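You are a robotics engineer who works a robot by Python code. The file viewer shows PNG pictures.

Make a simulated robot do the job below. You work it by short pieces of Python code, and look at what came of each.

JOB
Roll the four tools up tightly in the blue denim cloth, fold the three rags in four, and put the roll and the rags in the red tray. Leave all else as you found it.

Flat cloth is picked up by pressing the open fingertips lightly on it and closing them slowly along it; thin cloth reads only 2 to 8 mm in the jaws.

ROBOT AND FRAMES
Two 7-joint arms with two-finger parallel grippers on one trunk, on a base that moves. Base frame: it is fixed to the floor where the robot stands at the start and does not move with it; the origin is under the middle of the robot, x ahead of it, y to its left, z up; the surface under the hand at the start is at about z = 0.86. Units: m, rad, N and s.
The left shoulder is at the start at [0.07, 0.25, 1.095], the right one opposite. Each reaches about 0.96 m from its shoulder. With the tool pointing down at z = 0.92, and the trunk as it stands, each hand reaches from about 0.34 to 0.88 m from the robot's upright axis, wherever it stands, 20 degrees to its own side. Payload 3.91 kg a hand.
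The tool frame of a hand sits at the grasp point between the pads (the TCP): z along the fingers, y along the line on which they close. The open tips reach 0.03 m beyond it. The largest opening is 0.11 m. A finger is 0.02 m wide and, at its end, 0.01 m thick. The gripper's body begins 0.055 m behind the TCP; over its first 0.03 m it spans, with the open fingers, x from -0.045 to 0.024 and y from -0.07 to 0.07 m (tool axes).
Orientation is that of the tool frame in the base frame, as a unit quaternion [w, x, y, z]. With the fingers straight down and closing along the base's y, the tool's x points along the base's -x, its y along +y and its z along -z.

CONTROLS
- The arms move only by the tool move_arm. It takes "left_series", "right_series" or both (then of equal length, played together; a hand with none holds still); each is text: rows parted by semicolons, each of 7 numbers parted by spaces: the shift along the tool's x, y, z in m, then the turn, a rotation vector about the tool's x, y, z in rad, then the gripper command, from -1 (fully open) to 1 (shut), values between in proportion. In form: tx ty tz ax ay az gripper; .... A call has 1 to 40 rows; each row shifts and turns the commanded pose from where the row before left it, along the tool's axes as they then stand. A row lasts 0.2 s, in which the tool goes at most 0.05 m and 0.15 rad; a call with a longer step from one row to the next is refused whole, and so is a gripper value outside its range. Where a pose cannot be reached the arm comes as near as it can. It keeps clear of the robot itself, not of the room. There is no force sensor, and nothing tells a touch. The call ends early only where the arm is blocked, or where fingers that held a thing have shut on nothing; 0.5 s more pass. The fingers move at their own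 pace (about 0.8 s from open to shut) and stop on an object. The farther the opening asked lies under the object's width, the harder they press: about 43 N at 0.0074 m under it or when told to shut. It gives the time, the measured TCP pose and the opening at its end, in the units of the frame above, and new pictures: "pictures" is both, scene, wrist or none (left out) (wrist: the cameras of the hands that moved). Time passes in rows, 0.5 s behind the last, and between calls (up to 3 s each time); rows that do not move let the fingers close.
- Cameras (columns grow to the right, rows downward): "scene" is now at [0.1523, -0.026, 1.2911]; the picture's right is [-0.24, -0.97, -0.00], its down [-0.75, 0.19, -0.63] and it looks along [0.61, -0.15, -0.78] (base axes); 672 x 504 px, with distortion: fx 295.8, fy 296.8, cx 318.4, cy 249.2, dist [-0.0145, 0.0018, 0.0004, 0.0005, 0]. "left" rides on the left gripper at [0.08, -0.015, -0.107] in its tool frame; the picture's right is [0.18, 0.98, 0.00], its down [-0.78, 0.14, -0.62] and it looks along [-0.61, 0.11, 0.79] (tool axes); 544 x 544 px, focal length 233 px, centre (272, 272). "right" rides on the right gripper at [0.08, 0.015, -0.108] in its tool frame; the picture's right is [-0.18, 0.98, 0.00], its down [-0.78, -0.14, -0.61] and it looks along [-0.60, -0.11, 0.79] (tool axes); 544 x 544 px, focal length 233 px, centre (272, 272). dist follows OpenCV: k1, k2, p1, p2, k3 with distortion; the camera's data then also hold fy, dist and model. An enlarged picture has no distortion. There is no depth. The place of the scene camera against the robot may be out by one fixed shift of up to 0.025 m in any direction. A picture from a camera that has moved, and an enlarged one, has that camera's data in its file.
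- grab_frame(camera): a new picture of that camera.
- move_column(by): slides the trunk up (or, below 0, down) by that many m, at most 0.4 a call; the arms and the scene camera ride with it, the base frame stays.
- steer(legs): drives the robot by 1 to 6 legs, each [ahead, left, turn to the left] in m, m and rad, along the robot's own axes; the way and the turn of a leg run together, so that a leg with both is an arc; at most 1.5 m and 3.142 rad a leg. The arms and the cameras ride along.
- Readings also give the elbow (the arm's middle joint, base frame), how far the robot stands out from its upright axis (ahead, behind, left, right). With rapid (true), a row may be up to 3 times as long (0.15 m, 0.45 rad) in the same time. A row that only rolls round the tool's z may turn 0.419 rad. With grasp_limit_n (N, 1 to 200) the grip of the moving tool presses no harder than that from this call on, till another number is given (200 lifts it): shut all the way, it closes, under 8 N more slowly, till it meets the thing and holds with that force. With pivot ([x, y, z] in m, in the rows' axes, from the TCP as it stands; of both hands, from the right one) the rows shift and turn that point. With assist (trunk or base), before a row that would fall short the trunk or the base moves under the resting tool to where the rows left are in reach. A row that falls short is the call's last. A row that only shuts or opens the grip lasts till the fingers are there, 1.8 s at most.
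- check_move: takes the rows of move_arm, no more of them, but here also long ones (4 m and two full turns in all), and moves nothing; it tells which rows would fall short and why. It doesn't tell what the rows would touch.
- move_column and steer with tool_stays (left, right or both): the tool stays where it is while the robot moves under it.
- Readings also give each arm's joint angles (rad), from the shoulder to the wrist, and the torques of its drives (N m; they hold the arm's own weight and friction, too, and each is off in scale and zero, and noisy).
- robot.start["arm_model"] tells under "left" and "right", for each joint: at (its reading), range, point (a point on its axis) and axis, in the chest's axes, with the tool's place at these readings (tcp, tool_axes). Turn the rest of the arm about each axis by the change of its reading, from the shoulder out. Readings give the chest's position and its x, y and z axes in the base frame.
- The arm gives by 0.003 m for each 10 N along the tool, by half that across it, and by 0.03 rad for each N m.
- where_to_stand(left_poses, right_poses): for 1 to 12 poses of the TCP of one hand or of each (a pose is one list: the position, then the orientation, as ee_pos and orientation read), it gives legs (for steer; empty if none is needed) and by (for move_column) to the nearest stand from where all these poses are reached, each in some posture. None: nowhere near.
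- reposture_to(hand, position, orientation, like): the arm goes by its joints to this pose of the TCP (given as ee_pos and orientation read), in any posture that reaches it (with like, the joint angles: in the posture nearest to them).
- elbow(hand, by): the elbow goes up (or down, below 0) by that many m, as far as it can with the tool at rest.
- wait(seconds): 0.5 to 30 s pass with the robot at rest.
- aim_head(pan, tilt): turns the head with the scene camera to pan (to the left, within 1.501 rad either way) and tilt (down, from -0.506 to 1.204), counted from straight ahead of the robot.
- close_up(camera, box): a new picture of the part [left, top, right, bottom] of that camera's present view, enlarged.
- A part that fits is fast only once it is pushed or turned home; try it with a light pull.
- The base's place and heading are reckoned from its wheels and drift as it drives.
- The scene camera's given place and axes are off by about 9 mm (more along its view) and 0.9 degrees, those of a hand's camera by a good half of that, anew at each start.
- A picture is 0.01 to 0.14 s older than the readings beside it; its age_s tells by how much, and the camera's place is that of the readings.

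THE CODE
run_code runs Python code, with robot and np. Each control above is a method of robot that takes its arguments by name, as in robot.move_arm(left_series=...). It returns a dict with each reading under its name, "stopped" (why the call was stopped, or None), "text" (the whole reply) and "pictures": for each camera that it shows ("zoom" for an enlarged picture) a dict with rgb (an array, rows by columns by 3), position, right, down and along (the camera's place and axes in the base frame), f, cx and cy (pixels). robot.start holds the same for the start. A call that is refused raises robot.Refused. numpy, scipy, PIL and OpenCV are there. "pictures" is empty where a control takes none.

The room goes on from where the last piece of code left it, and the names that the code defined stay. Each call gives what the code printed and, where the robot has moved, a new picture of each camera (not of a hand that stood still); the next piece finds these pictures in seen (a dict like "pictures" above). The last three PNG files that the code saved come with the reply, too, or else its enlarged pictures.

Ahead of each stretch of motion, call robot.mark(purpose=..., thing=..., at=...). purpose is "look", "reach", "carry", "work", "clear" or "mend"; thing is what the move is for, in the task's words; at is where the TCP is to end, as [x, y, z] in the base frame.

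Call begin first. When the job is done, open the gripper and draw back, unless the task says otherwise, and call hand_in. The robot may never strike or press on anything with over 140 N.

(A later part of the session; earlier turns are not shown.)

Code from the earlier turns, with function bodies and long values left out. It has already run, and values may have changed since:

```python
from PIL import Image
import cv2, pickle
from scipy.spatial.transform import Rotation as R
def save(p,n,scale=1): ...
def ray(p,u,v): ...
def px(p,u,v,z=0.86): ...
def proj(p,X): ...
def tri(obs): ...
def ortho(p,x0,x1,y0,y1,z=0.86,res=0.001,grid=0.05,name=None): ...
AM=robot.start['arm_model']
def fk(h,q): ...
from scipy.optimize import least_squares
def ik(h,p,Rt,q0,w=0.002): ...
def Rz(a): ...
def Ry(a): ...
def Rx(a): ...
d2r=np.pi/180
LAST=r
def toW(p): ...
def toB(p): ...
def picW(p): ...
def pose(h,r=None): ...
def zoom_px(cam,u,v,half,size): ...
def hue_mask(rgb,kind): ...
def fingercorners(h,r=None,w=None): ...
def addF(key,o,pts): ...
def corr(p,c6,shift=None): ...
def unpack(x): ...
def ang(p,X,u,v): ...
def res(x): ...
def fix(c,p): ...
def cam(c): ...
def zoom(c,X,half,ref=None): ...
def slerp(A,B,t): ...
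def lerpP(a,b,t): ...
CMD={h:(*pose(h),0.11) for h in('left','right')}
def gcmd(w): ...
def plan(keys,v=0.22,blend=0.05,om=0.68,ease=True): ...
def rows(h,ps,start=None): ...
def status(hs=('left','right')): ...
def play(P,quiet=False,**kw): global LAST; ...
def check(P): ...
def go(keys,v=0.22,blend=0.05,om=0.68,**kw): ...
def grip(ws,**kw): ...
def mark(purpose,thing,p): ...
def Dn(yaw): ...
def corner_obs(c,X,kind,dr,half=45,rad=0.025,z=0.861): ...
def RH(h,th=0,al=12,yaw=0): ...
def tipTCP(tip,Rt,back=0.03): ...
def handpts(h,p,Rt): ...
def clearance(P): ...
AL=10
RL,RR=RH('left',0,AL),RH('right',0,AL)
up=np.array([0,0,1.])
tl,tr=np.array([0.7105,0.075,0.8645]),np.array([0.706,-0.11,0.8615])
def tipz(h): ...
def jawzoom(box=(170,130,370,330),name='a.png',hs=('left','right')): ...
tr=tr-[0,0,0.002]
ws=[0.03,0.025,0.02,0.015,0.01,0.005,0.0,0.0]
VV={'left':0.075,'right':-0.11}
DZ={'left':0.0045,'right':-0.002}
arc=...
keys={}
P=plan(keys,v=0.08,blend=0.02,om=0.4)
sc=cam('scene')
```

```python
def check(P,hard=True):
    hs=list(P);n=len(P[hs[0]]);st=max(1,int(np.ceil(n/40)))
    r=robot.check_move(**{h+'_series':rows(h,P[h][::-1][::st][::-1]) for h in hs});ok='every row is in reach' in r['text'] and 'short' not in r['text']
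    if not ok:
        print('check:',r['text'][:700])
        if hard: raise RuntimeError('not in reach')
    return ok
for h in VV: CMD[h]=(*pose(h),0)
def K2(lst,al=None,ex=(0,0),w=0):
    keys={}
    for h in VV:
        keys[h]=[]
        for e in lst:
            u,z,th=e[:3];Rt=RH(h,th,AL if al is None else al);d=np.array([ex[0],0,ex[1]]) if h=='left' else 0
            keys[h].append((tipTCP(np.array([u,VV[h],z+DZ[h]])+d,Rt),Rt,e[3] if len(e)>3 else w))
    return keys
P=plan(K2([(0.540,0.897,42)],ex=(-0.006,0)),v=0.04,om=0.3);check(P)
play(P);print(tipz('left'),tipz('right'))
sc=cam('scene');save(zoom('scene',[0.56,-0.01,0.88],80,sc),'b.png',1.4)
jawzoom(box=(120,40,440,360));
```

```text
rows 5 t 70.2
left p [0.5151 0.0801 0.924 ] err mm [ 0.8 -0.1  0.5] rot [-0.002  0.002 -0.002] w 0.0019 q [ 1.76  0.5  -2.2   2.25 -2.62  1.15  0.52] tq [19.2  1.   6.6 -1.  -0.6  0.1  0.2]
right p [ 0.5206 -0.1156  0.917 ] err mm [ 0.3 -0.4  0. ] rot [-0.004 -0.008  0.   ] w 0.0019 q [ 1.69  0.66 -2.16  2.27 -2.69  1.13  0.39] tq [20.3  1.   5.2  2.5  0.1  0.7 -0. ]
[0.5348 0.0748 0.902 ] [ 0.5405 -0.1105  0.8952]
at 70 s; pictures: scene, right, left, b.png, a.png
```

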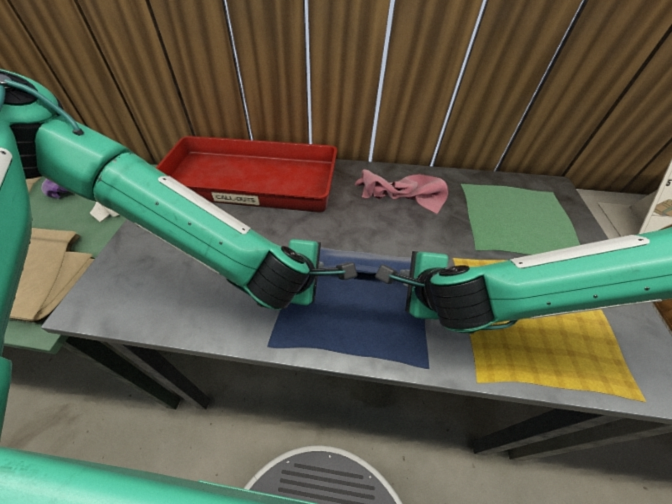

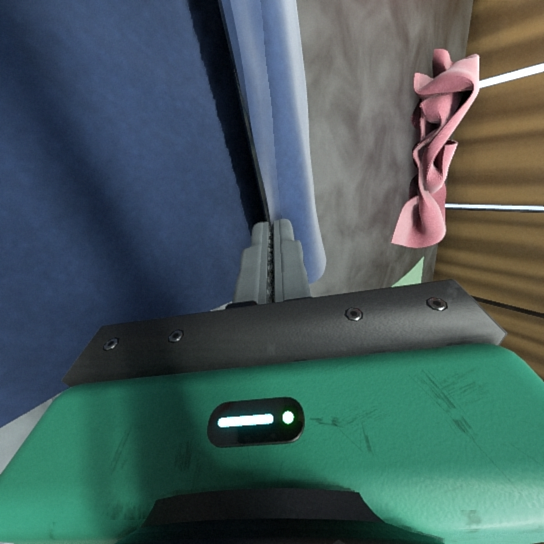

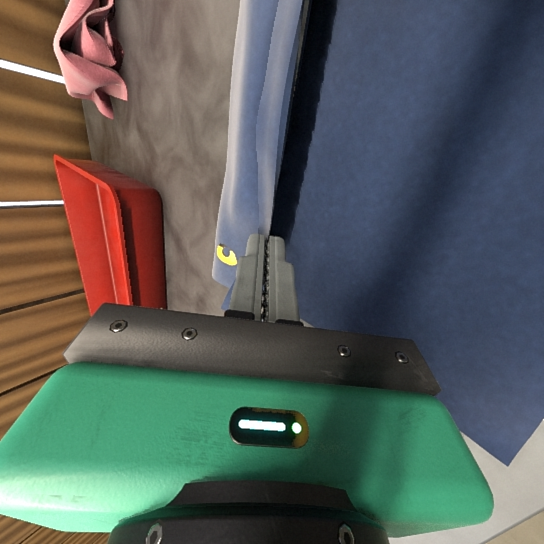

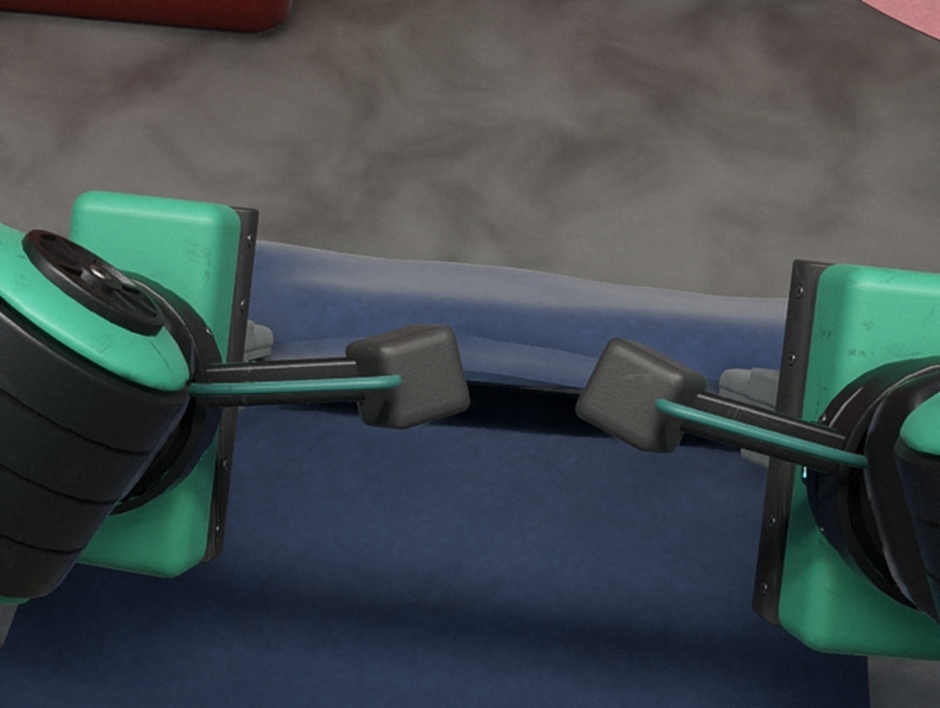

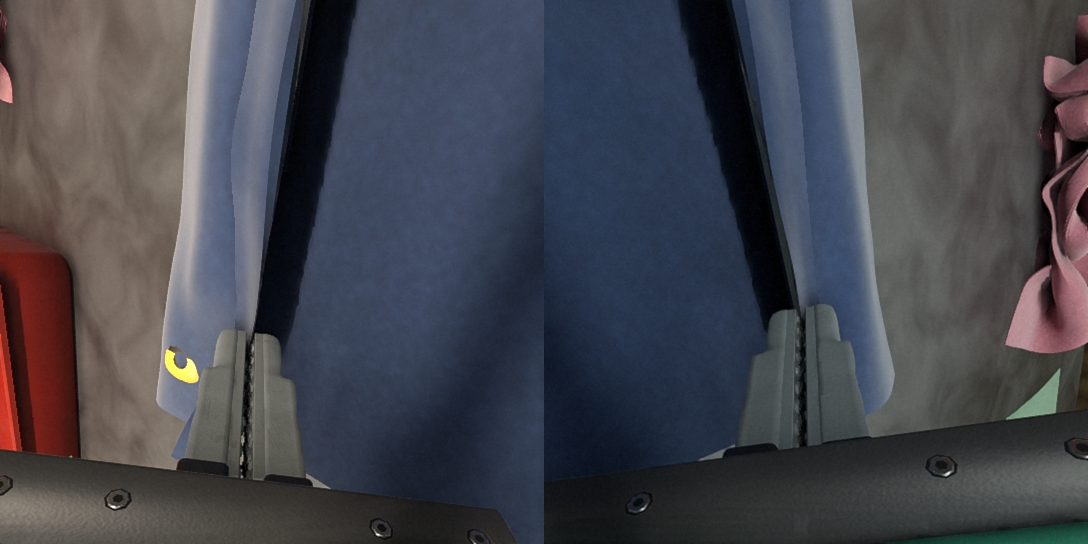

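```python
P=plan(K2([(0.537,0.884,42),(0.539,0.872,40)],ex=(-0.006,0)),v=0.05,om=0.3,blend=0.01);check(P)
play(P)
mark('clear','denim flap',tipTCP([0.53,0.075,0.92],RH('left',25,AL)))
P=plan(K2([(0.538,0.8765,40,0.016),(0.524,0.885,38,0.024),(0.525,0.925,25,0.04)],ex=(-0.006,0)),v=[0.03,0.05,0.12],om=0.5,blend=[0,0.01]);check(P)
play(P)
sc=cam('scene');save(zoom('scene',[0.56,-0.01,0.88],90,sc),'b.png',1.4)
jawzoom(box=(60,0,460,400));
def elbow_range(h,p,Rt,zc,q0):
    out=[]
    for ez in np.arange(-0.35,0.2,0.05):
        rg=np.array(AM[h]['range'])
        def f(q):
            a,b,pts,_=fk(h,q);return np.r_[a-(p-[0.004,0,zc]),0.3*R.from_matrix(b@Rt.T).as_rotvec(),0.3*(pts[3][2]-ez)]
        s=least_squares(f,np.clip(q0,rg[:,0]+0.03,rg[:,1]-0.03),bounds=(rg[:,0]+0.02,rg[:,1]-0.02))
        if np.linalg.norm(s.fun)<1e-3: out.append((round(ez,2),round(s.x[4],2)))
    return out
q0=np.array(LAST['left_joint angles'])
for zc in(1.195,1.095,1.02):
    for u in(0.56,0.64):
        for th in(-30,55,75):
            Rt=RH('left',th,20);print(zc,u,th,elbow_range('left',tipTCP([u,0.07,0.885],Rt),Rt,zc,q0))
```

```text
rows 4 t 71.7
left p [0.5145 0.0797 0.8998] err mm [ 0.5 -0.5  0.7] rot [ 0.002 -0.    -0.003] w 0.0019 q [ 1.72  0.49 -2.22  2.22 -2.64  1.13  0.52] tq [18.4  0.5  6.  -0.7 -0.5  0.1  0.2]
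right p [ 0.5204 -0.1155  0.8934] err mm [ 0.4 -0.3  0.8] rot [-0.005 -0.009 -0.003] w 0.0019 q [ 1.65  0.65 -2.17  2.24 -2.7   1.11  0.39] tq [18.8  0.9  4.2  2.4  0.2  0.8  0. ]
rows 7 t 73.6
left p [0.5071 0.0798 0.9566] err mm [ 0.6 -0.4  0.3] rot [ 0.001  0.003 -0.001] w 0.0399 q [ 1.92  0.52 -2.16  2.2  -2.09  0.96  0.27] tq [19.3  0.2  7.7 -2.2 -0.7 -0.3  0.2]
right p [ 0.5123 -0.1159  0.9496] err mm [-0.2 -0.7 -0.2] rot [-0.007 -0.007 -0.003] w 0.0399 q [ 1.86  0.67 -2.13  2.23 -2.13  0.99  0.15] tq [20.6 -0.4  6.5  1.  -0.2  0.4  0. ]
1.195 0.56 -30 [(np.float64(-0.2), np.float64(-1.55)), (np.float64(-0.15), np.float64(-1.36)), (np.float64(-0.1), np.float64(-1.19)), (np.float64(-0.05), np.float64(-1.02)), (np.float64(-0.0), np.float64(-0.83)), (np.float64(0.05), np.float64(-0.61)), (np.float64(0.1), np.float64(-0.31))]
1.195 0.56 55 []
1.195 0.56 75 []
1.195 0.64 -30 [(np.float64(-0.15), np.float64(-1.51)), (np.float64(-0.1), np.float64(-1.23)), (np.float64(-0.05), np.float64(-0.97)), (np.float64(-0.0), np.float64(-0.69)), (np.float64(0.05), np.float64(-0.33))]
1.195 0.64 55 []
1.195 0.64 75 []
1.095 0.56 -30 [(np.float64(-0.15), np.float64(-1.4)), (np.float64(-0.1), np.float64(-1.24)), (np.float64(-0.05), np.float64(-1.09)), (np.float64(-0.0), np.float64(-0.94)), (np.float64(0.05), np.float64(-0.77)), (np.float64(0.1), np.float64(-0.58)), (np.float64(0.15), np.float64(-0.33))]
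1.095 0.56 55 [(np.float64(-0.25), np.float64(-2.84)), (np.float64(-0.2), np.float64(-2.82)), (np.float64(-0.15), np.float64(-2.81)), (np.float64(-0.1), np.float64(-2.8)), (np.float64(-0.05), np.float64(-2.81)), (np.float64(-0.0), np.float64(-2.82)), (np.float64(0.05), np.float64(-2.84))]
1.095 0.56 75 []
1.095 0.64 -30 [(np.float64(-0.1), np.float64(-1.38)), (np.float64(-0.05), np.float64(-1.14)), (np.float64(-0.0), np.float64(-0.92)), (np.float64(0.05), np.float64(-0.67)), (np.float64(0.1), np.float64(-0.38))]
1.095 0.64 55 [(np.float64(-0.3), np.float64(-2.81)), (np.float64(-0.25), np.float64(-2.76)), (np.float64(-0.2), np.float64(-2.73)), (np.float64(-0.15), np.float64(-2.72)), (np.float64(-0.1), np.float64(-2.71)), (np.float64(-0.05), np.float64(-2.72)), (np.float64(-0.0), np.float64(-2.73)), (np.float64(0.05), np.float64(-2.76)), (np.float64(0.1), np.float64(-2.81))]
1.095 0.64 75 []
1.02 0.56 -30 [(np.float64(-0.1), np.float64(-1.26)), (np.float64(-0.05), np.float64(-1.11)), (np.float64(-0.0), np.float64(-0.97)), (np.float64(0.05), np.float64(-0.82)), (np.float64(0.1), np.float64(-0.66)), (np.float64(0.15), np.float64(-0.47))]
1.02 0.56 55 [(np.float64(-0.3), np.float64(-2.8)), (np.float64(-0.25), np.float64(-2.71)), (np.float64(-0.2), np.float64(-2.66)), (np.float64(-0.15), np.float64(-2.63)), (np.float64(-0.1), np.float64(-2.6)), (np.float64(-0.05), np.float64(-2.59)), (np.float64(-0.0), np.float64(-2.58)), (np.float64(0.05), np.float64(-2.59)), (np.float64(0.1), np.float64(-2.6)), (np.float64(0.15), np.float64(-2.64))]
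1.02 0.56 75 []
1.02 0.64 -30 [(np.float64(-0.05), np.float64(-1.26)), (np.float64(-0.0), np.float64(-1.03)), (np.float64(0.05), np.float64(-0.8)), (np.float64(0.1), np.float64(-0.56)), (np.float64(0.15), np.float64(-0.26))]
1.02 0.64 55 [(np.float64(-0.3), np.float64(-2.79)), (np.float64(-0.25), np.float64(-2.69)), (np.float64(-0.2), np.float64(-2.62)), (np.float64(-0.15), np.float64(-2.58)), (np.float64(-0.1), np.float64(-2.55)), (np.float64(-0.05), np.float64(-2.53)), (np.float64(-0.0), np.float64(-2.52)), (np.float64(0.05), np.float64(-2.53)), (np.float64(0.1), np.float64(-2.55)), (np.float64(0.15), np.float64(-2.59))]
1.02 0.64 75 []
at 74 s; pictures: scene, right, left, b.png, a.png
```

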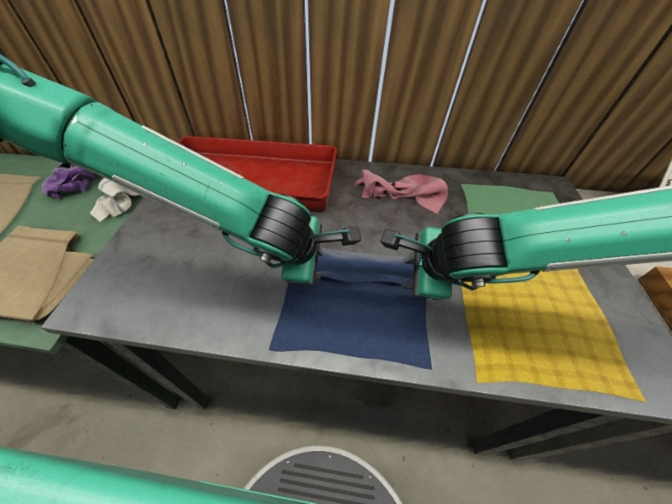

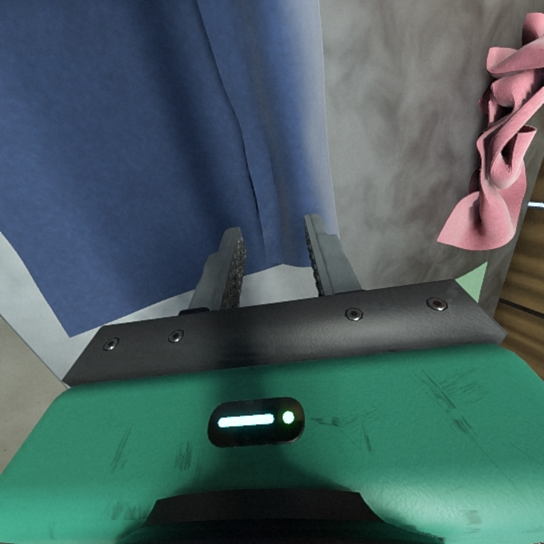

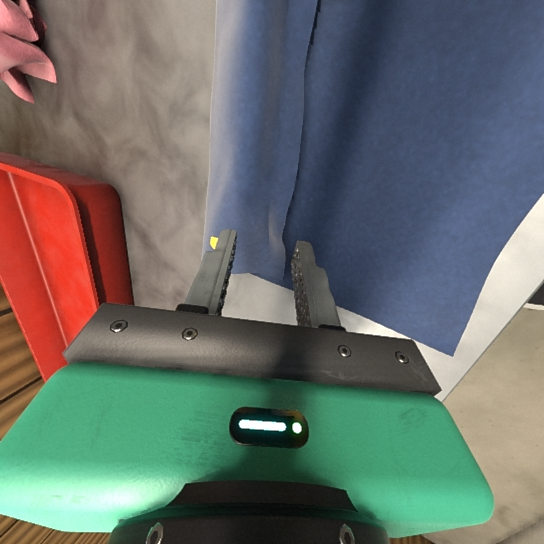

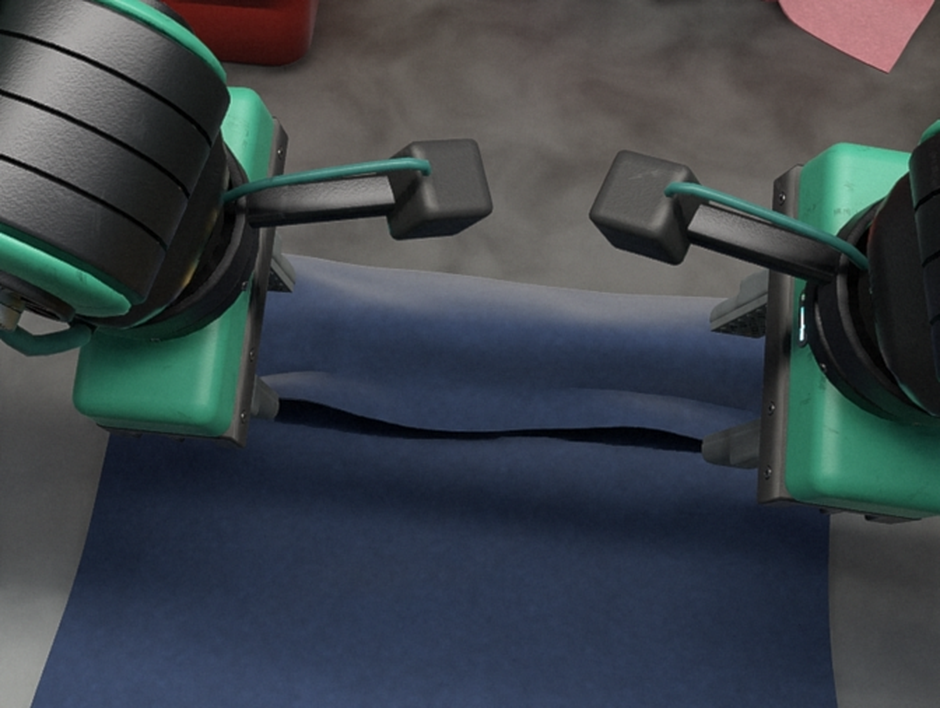

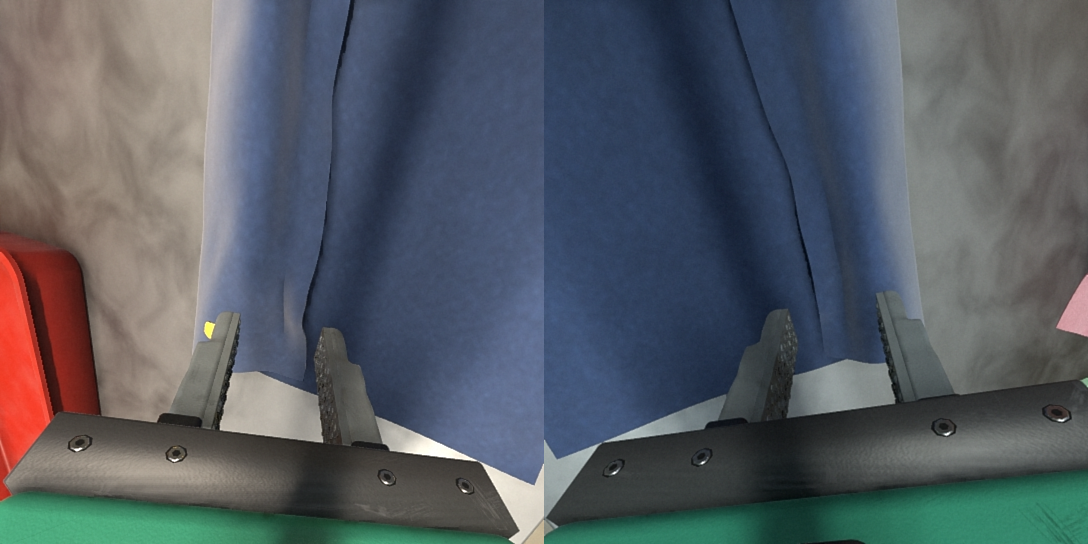

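```python
def boost(im,lo=1,hi=99.5):
    g=im.astype(np.float32);m=g.sum(2)>0
    a,b=np.percentile(g[m],[lo,hi]);return (np.clip((g-a)/(b-a),0,1)**0.7*255).astype(np.uint8)
def section(pics,vs,u0=0.48,u1=0.68,z0=0.85,z1=0.93,res=0.0004):
    """resample each picture on the vertical plane v=const (silhouettes of a roll along v carve its section)"""
    us=np.arange(u0,u1,res);zs=np.arange(z1,z0,-res);Z,U=np.meshgrid(zs,us,indexing='ij');o=[]
    for p,v in zip(pics,vs):
        uv=proj(p,np.stack([U.ravel(),np.full(U.size,v),Z.ravel()],1)).astype(np.float32)
        im=np.ascontiguousarray(boost(cv2.remap(p['rgb'],uv[:,0].reshape(U.shape),uv[:,1].reshape(U.shape),cv2.INTER_CUBIC)))
        ov=im.copy()
        for x in np.arange(u0,u1,0.02): c=int(round((x-u0)/res));cv2.line(ov,(c,0),(c,im.shape[0]),(255,255,255),1);cv2.putText(im,'%.2f'%x,(c,12),0,0.4,(0,255,255),1)
        for x in np.arange(0.86,z1,0.02): c=int(round((z1-x)/res));cv2.line(ov,(0,c),(im.shape[1],c),(255,255,255),1);cv2.putText(im,'%.2f'%x,(0,c),0,0.4,(0,255,255),1)
        o.append(cv2.addWeighted(ov,0.3,im,0.7,0))
    return o
lc,rc,sc=cam('left'),cam('right'),cam('scene');zs=zoom('scene',[0.56,-0.01,0.88],90,sc)
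Image.fromarray(np.vstack([np.hstack([boost(ortho(lc,0.32,0.66,-0.04,0.2,z=0.863,res=0.0005,grid=0.02)),boost(ortho(rc,0.32,0.66,-0.2,0.04,z=0.863,res=0.0005,grid=0.02))])])).save('a.png')
o=section([lc,lc,lc,rc,rc,rc,zs,zs],[0.135,0.06,0.0,-0.158,-0.08,-0.03,0.04,-0.06])
Image.fromarray(np.vstack([np.hstack([o[0],o[3]]),np.hstack([o[1],o[4]]),np.hstack([o[2],o[5]]),np.hstack([o[6],o[7]])])).save('b.png')
print(lc['position'],rc['position'])
```

```text
[0.4655 0.0152 1.0702] [ 0.4752 -0.0626  1.0593]
at 74 s; pictures: a.png, b.png
```

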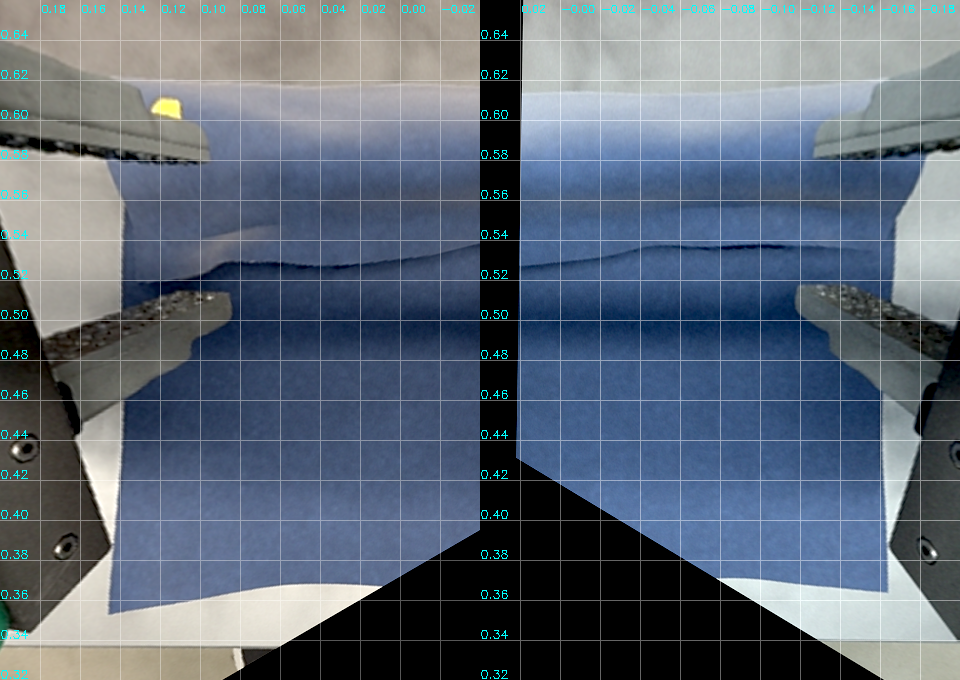

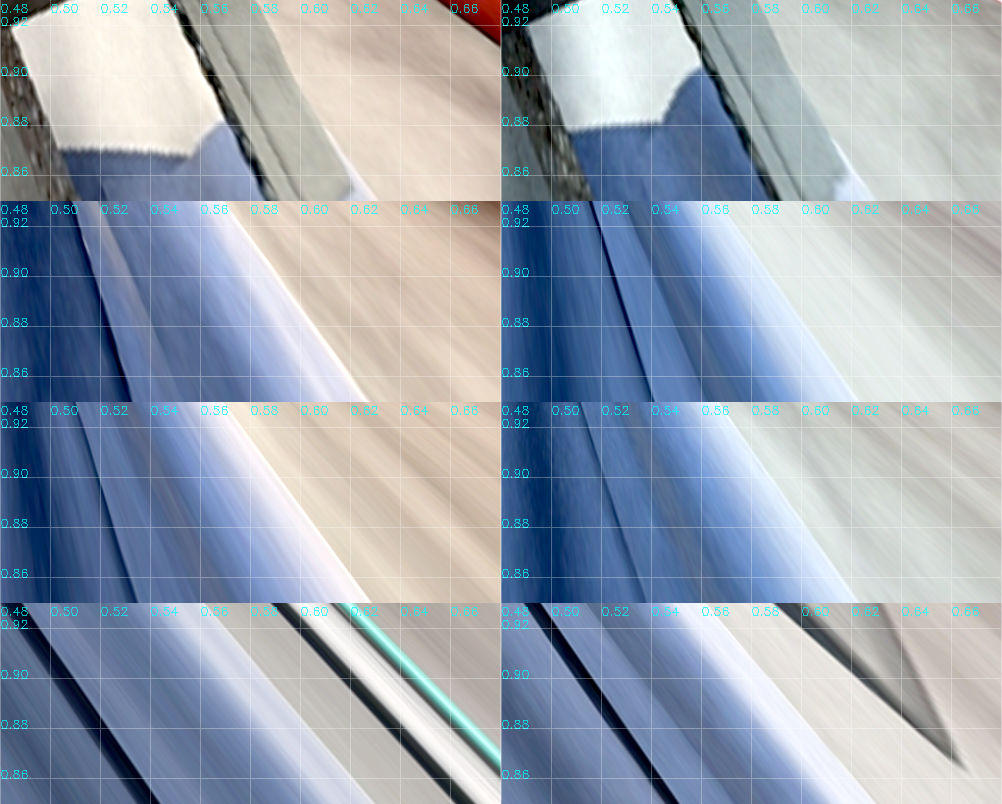

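```python
def feasible(h,p,Rt,zc,q0):
    q,e=ik(h,np.array(p)-[0.004,0,zc],Rt,q0,w=0.0005);return e<0.0015,q
for zc in(1.195,1.095,1.045):
  for u in(0.58,0.62):
    for h,v in(('left',0.0),('right',-0.07)):
      o=[]
      for al in(10,20):
        q=np.array(LAST[h+'_joint angles']);hi=30
        while hi<80:
            Rt=RH(h,hi+2,al);ok,q=feasible(h,tipTCP([u,v,0.91],Rt,0.012),Rt,zc,q)
            if not ok: break
            hi+=2
        q=np.array(LAST[h+'_joint angles']);lo=0
        while lo>-70:
            Rt=RH(h,lo-5,al);ok,q=feasible(h,tipTCP([u,v,0.91],Rt,0.012),Rt,zc,q)
            if not ok: break
            lo-=5
        o.append((al,lo,hi))
      print(zc,u,h,o)
```

```text
1.195 0.58 left [(10, -60, 60), (20, -70, 48)]
1.195 0.58 right [(10, -65, 50), (20, -70, 48)]
1.195 0.62 left [(10, -50, 60), (20, -60, 50)]
1.195 0.62 right [(10, -55, 52), (20, -60, 50)]
1.095 0.58 left [(10, -60, 74), (20, -70, 58)]
1.095 0.58 right [(10, -60, 62), (20, -70, 58)]
1.095 0.62 left [(10, -50, 72), (20, -60, 60)]
1.095 0.62 right [(10, -55, 62), (20, -60, 60)]
1.045 0.58 left [(10, -60, 80), (20, -70, 64)]
1.045 0.58 right [(10, -60, 68), (20, -65, 62)]
1.045 0.62 left [(10, -50, 78), (20, -60, 64)]
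1.045 0.62 right [(10, -50, 66), (20, -60, 64)]
at 74 s; pictures: none, as the robot has not moved
```

```python
DZ={'left':0.0045,'right':-0.0015}
def HP(h,u,v,z,th,al,a=0.0,w=0.0):
    """hand pose whose fingertips reach a beyond the point (u,v,z), leaning th about the roll's axis"""
    Rt=RH(h,th,al);c=np.array([u,v,z+DZ[h]]);d=Ry(-th*d2r)@np.array([0,0,-1.])
    return (tipTCP(c+a*d,Rt),Rt,w)
keys={'left':[HP('left',0.583,0.085,0.925,2,15,0,0.07),HP('left',0.584,0.085,0.867,0,15,0,0.07)],
      'right':[HP('right',0.577,-0.07,0.925,2,10,0,0.082),HP('right',0.578,-0.07,0.8655,0,10,0,0.082)]}
P=plan(keys,v=[0.15,0.08],blend=0.012,om=0.6);print(clearance(P));check(P)
mark('reach','bundle of tools in the denim',keys['right'][-1][0])
play(P)
jawzoom(box=(120,100,420,400),name='a.png')
mark('work','grip the bundle for rolling',keys['right'][-1][0])
grip({'left':0,'right':0},grasp_limit_n=25)
jawzoom(box=(120,100,420,400),name='b.png');
```

```text
0.014
rows 8 t 76.0
left p [0.5844 0.0929 0.9003] err mm [ 0.4  0.1 -0.2] rot [-0.005  0.003 -0.002] w 0.069 q [ 1.75  0.52 -2.11  1.72 -1.32  0.87 -0.51] tq [22.6 -0.3  8.2 -3.1 -0.3 -0.6  0.3]
right p [ 0.5778 -0.0759  0.8934] err mm [-0.2 -0.7 -0.1] rot [-0.005 -0.007 -0.001] w 0.0809 q [ 1.73  0.47 -2.08  1.73 -1.43  0.96 -0.4 ] tq [25.2  0.8  7.1  0.4  0.4  0.2  0. ]
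rows 1 t 77.6
left p [0.5844 0.0931 0.9007] err mm [0.4 0.4 0.2] rot [-0.005  0.005 -0.005] w 0.0344 q [ 1.75  0.52 -2.11  1.72 -1.32  0.87 -0.52] tq [22.6  0.   9.5 -2.8 -0.1 -0.6  0.2]
right p [ 0.5785 -0.0756  0.894 ] err mm [ 0.5 -0.4  0.5] rot [-0.005 -0.007 -0.001] w 0.0528 q [ 1.73  0.47 -2.08  1.73 -1.43  0.96 -0.4 ] tq [24.2 -0.2  6.3  0.2  0.4  0.1  0. ]
at 78 s; pictures: scene, right, left, a.png, b.png
```

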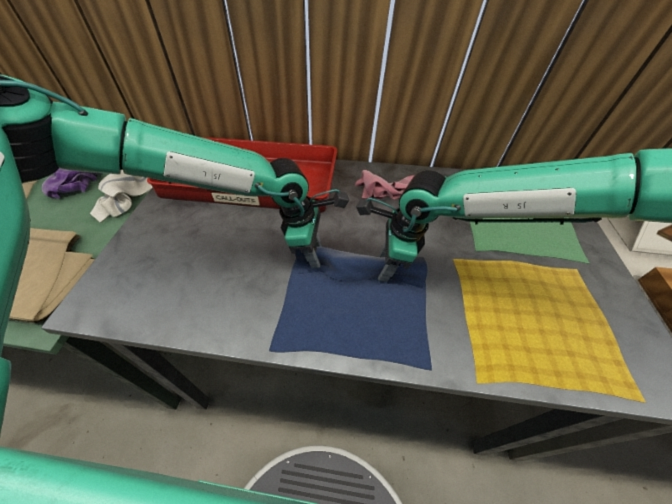

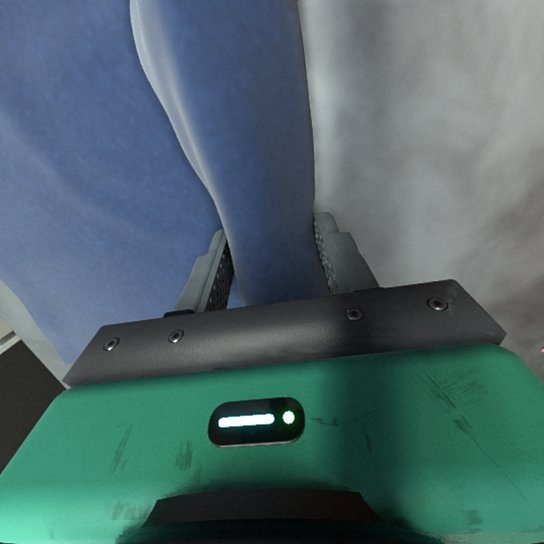

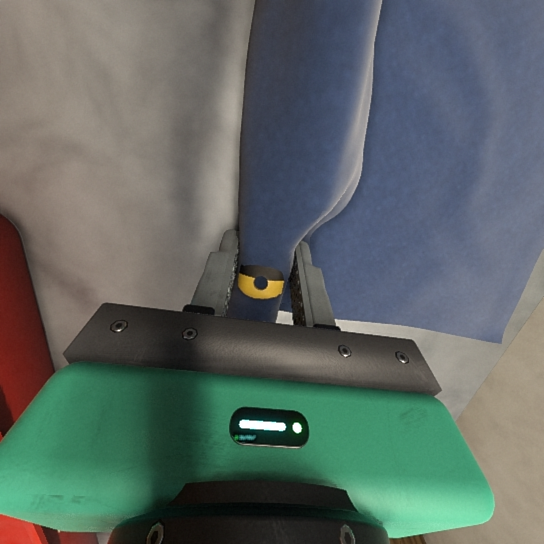

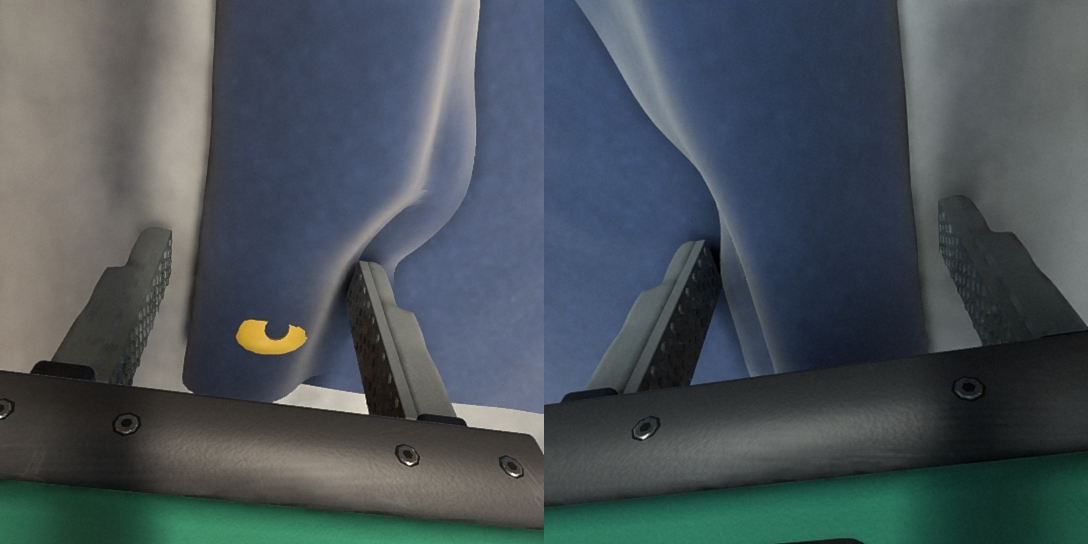

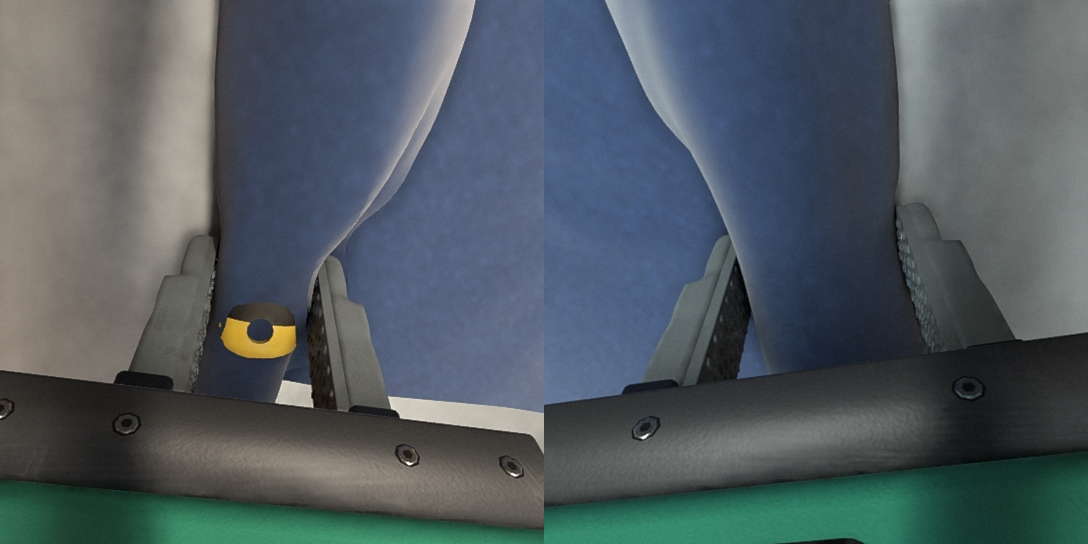

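```python
def turned(base,C0,C1,dth):
    Q=Ry(-dth*d2r);return (np.array(C1)+Q@(base[0]-np.array(C0)),Q@base[1],base[2])
def Cw(h,u,z): return np.array([u,0,z+DZ[h]])
B={h:CMD[h] for h in VV}
keys={h:[turned(B[h],Cw(h,0.580,0.877),Cw(h,0.580+0.005*t,0.877+0.031*t**0.8),45*t) for t in(0.25,0.5,0.75,1)] for h in VV}
P=plan(keys,v=0.08,om=0.4,blend=0.01);print(clearance(P));check(P)
mark('work','roll the tools up in the denim',keys['right'][-1][0])
play(P)
def view3(box=(90,20,450,380),X=None,half=80):
    sc=cam('scene');save(zoom('scene',X or [0.58,-0.01,0.89],half,sc),'b.png',1.3)
    return jawzoom(box=box)
view3();
```

```text
0.014
rows 11 t 81.2
left p [0.5751 0.0924 0.929 ] err mm [ 0.7 -0.4  0.3] rot [0.004 0.001 0.002] w 0.0314 q [ 1.69  0.62 -2.11  2.13 -2.69  0.98  0.34] tq [20.   0.2  9.2 -0.7 -1.2 -0.4  0.2]
right p [ 0.5704 -0.0753  0.9185] err mm [-0.5 -0.1  0.7] rot [ 0.002 -0.005  0.001] w 0.0029 q [ 1.71  0.52 -2.16  2.12 -2.67  1.09  0.43] tq [20.4  0.1  4.   1.8  0.4  0.4 -0. ]
at 82 s; pictures: scene, right, left, b.png, a.png
```

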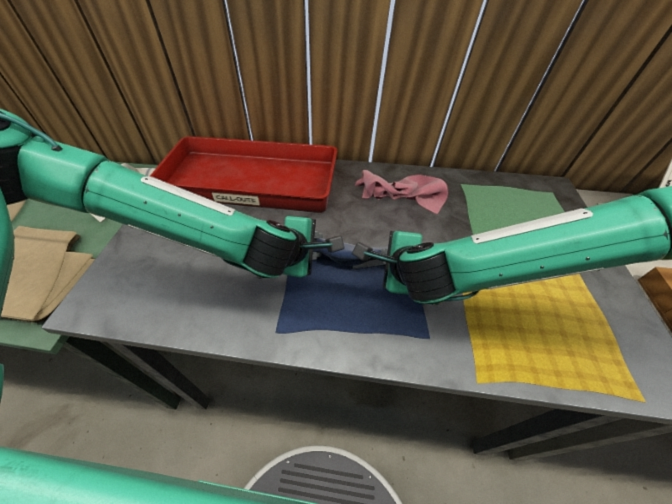

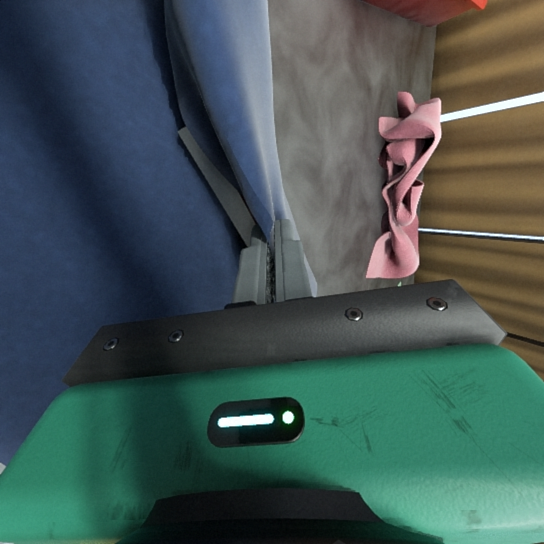

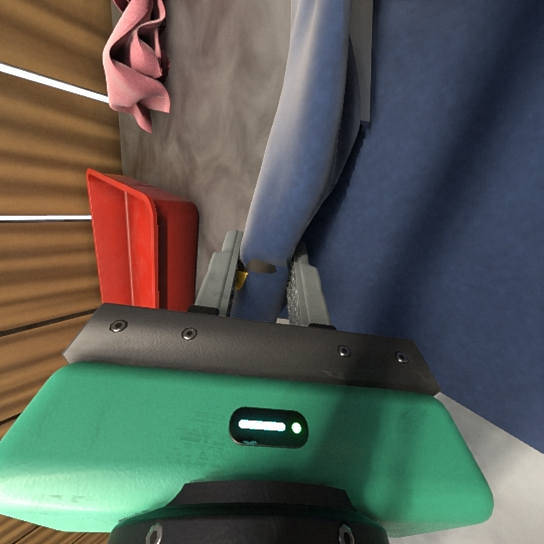

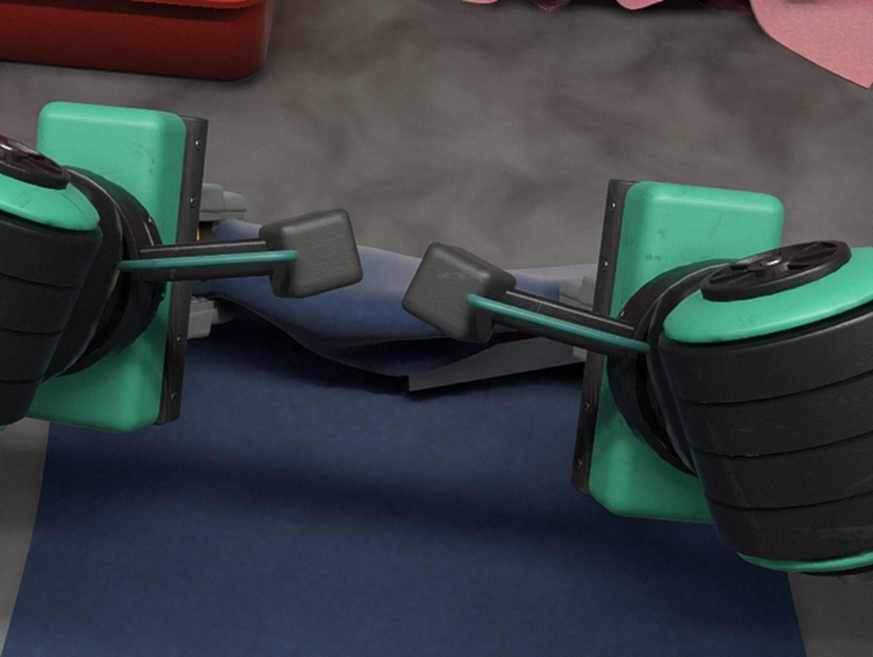

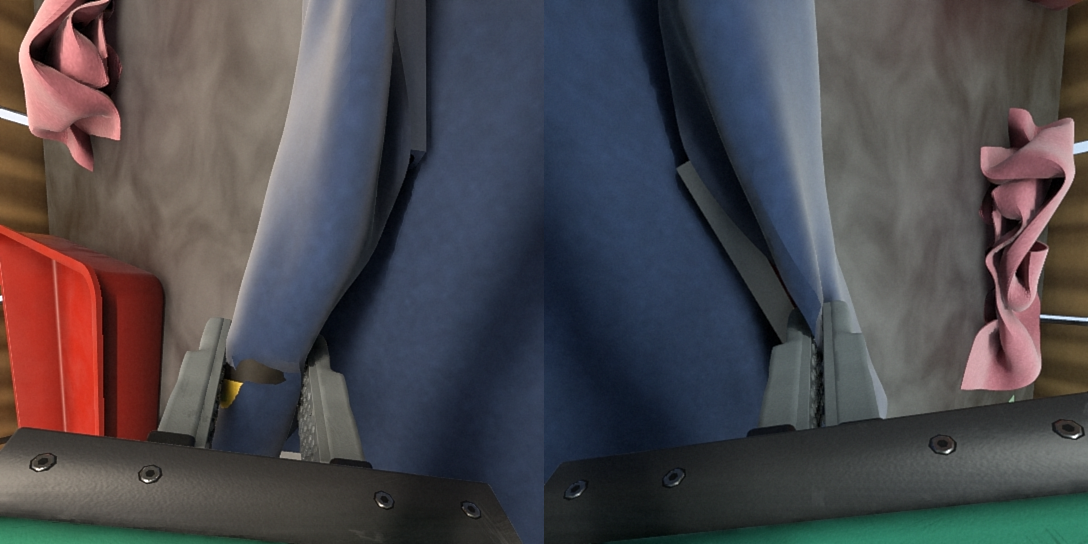

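```python
lc,rc,sc=cam('left'),cam('right'),cam('scene')
zl=fix('left',robot.close_up(camera='left',box=[220,0,470,250])['pictures']['zoom'])
zr=fix('right',robot.close_up(camera='right',box=[110,60,340,290])['pictures']['zoom'])
zs=zoom('scene',[0.56,-0.02,0.88],50,sc)
Image.fromarray(np.hstack([boost(zl['rgb']),boost(zr['rgb'])])).save('a.png')
Image.fromarray(boost(zs['rgb'],1,97)).resize((1008,759)).save('b.png')
Image.fromarray(np.hstack([boost(ortho(p,0.36,0.68,-0.2,0.2,z=0.862,res=0.0008,grid=0.02)) for p in(lc,rc,zoom('scene',[0.52,-0.01,0.88],110,sc))])).save('c.png')
print(lc['position'],rc['position'],tipz('left'),tipz('right'))
```

```text
[0.4938 0.0389 1.0257] [ 0.4982 -0.0231  1.0104] [0.5956 0.0848 0.9085] [ 0.5913 -0.07    0.8977]
at 82 s; pictures: a.png, b.png, c.png
```

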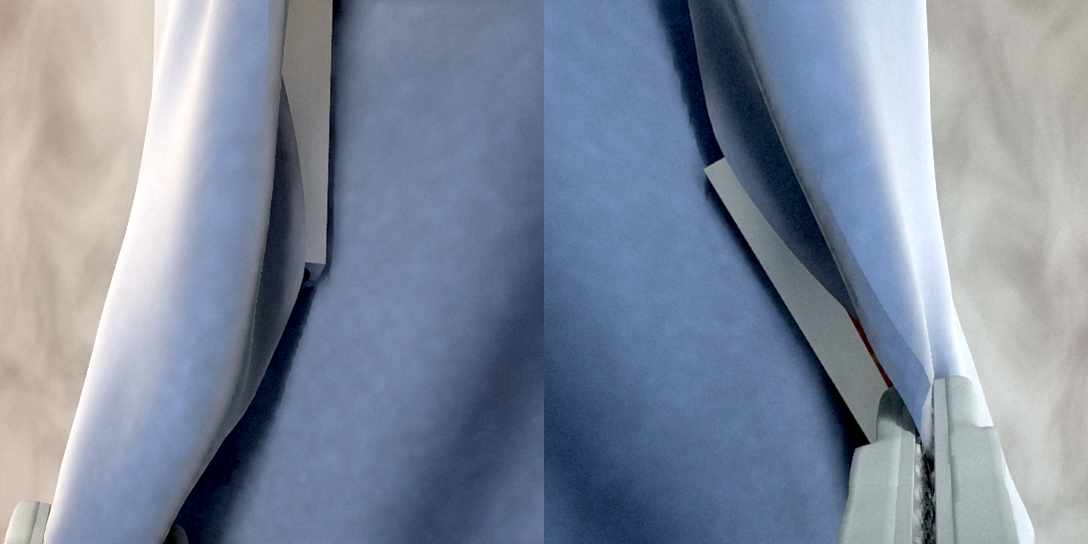

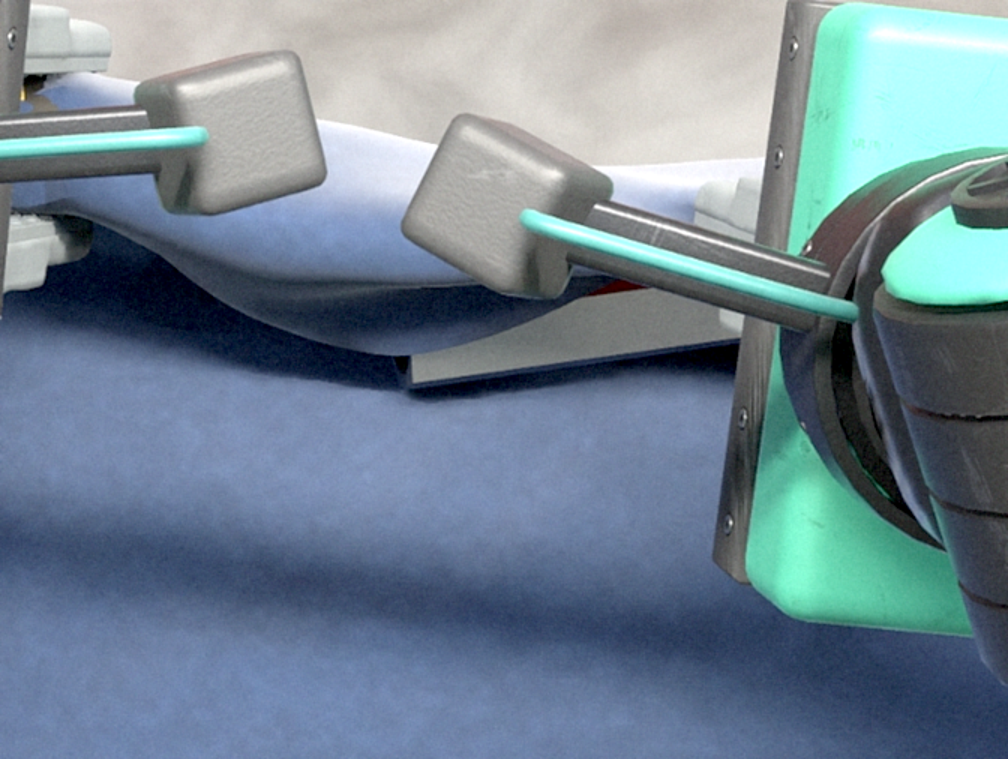

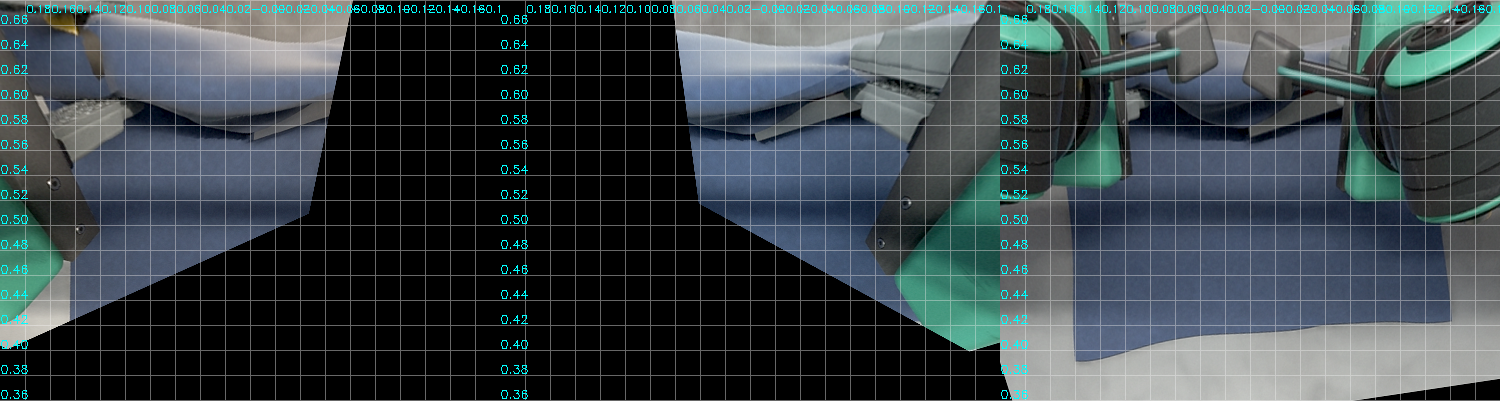

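```python
mark('mend','set the bundle down to open the denim flap',[0.62,0.09,0.90])
keys={'left':[HP('left',0.606,0.085,0.888,22,15),HP('left',0.618,0.085,0.869,0,15)],
      'right':[HP('right',0.612,-0.07,0.903,22,10),HP('right',0.630,-0.07,0.905,0,10)]}
P=plan(keys,v=0.07,om=0.45,blend=0.015);print(clearance(P));check(P)
play(P)
go({'left':[HP('left',0.618,0.085,0.870,0,15,0,0.058),HP('left',0.60,0.12,0.95,0,15,0,0.058)]},v=[0.1,0.15],blend=0)
view3(box=(60,20,480,440));
```

```text
0.013
rows 10 t 84.7
left p [0.6186 0.0926 0.9035] err mm [ 0.6 -0.2  1. ] rot [-0.005  0.006  0.002] w 0.0323 q [ 1.72  0.49 -2.07  1.61 -1.27  0.92 -0.6 ] tq [22.8  0.1  7.5 -3.2 -0.4 -0.2  0.2]
right p [ 0.6297 -0.0756  0.9332] err mm [-0.3 -0.4  0.2] rot [-0.    -0.003 -0.004] w 0.0027 q [ 1.77  0.44 -2.04  1.57 -1.29  1.03 -0.55] tq [27.5  1.1  7.1 -1.1  0.2  0.4 -0. ]
rows 7 t 86.8
left p [0.6007 0.1284 0.9835] err mm [0.7 0.6 0. ] rot [-0.007  0.004 -0.001] w 0.0583 q [ 1.86  0.61 -2.04  1.73 -1.21  1.02 -0.61] tq [21.7 -1.6  8.9 -3.8 -0.1 -0.4  0.2]
at 87 s; pictures: scene, right, left, b.png, a.png
```

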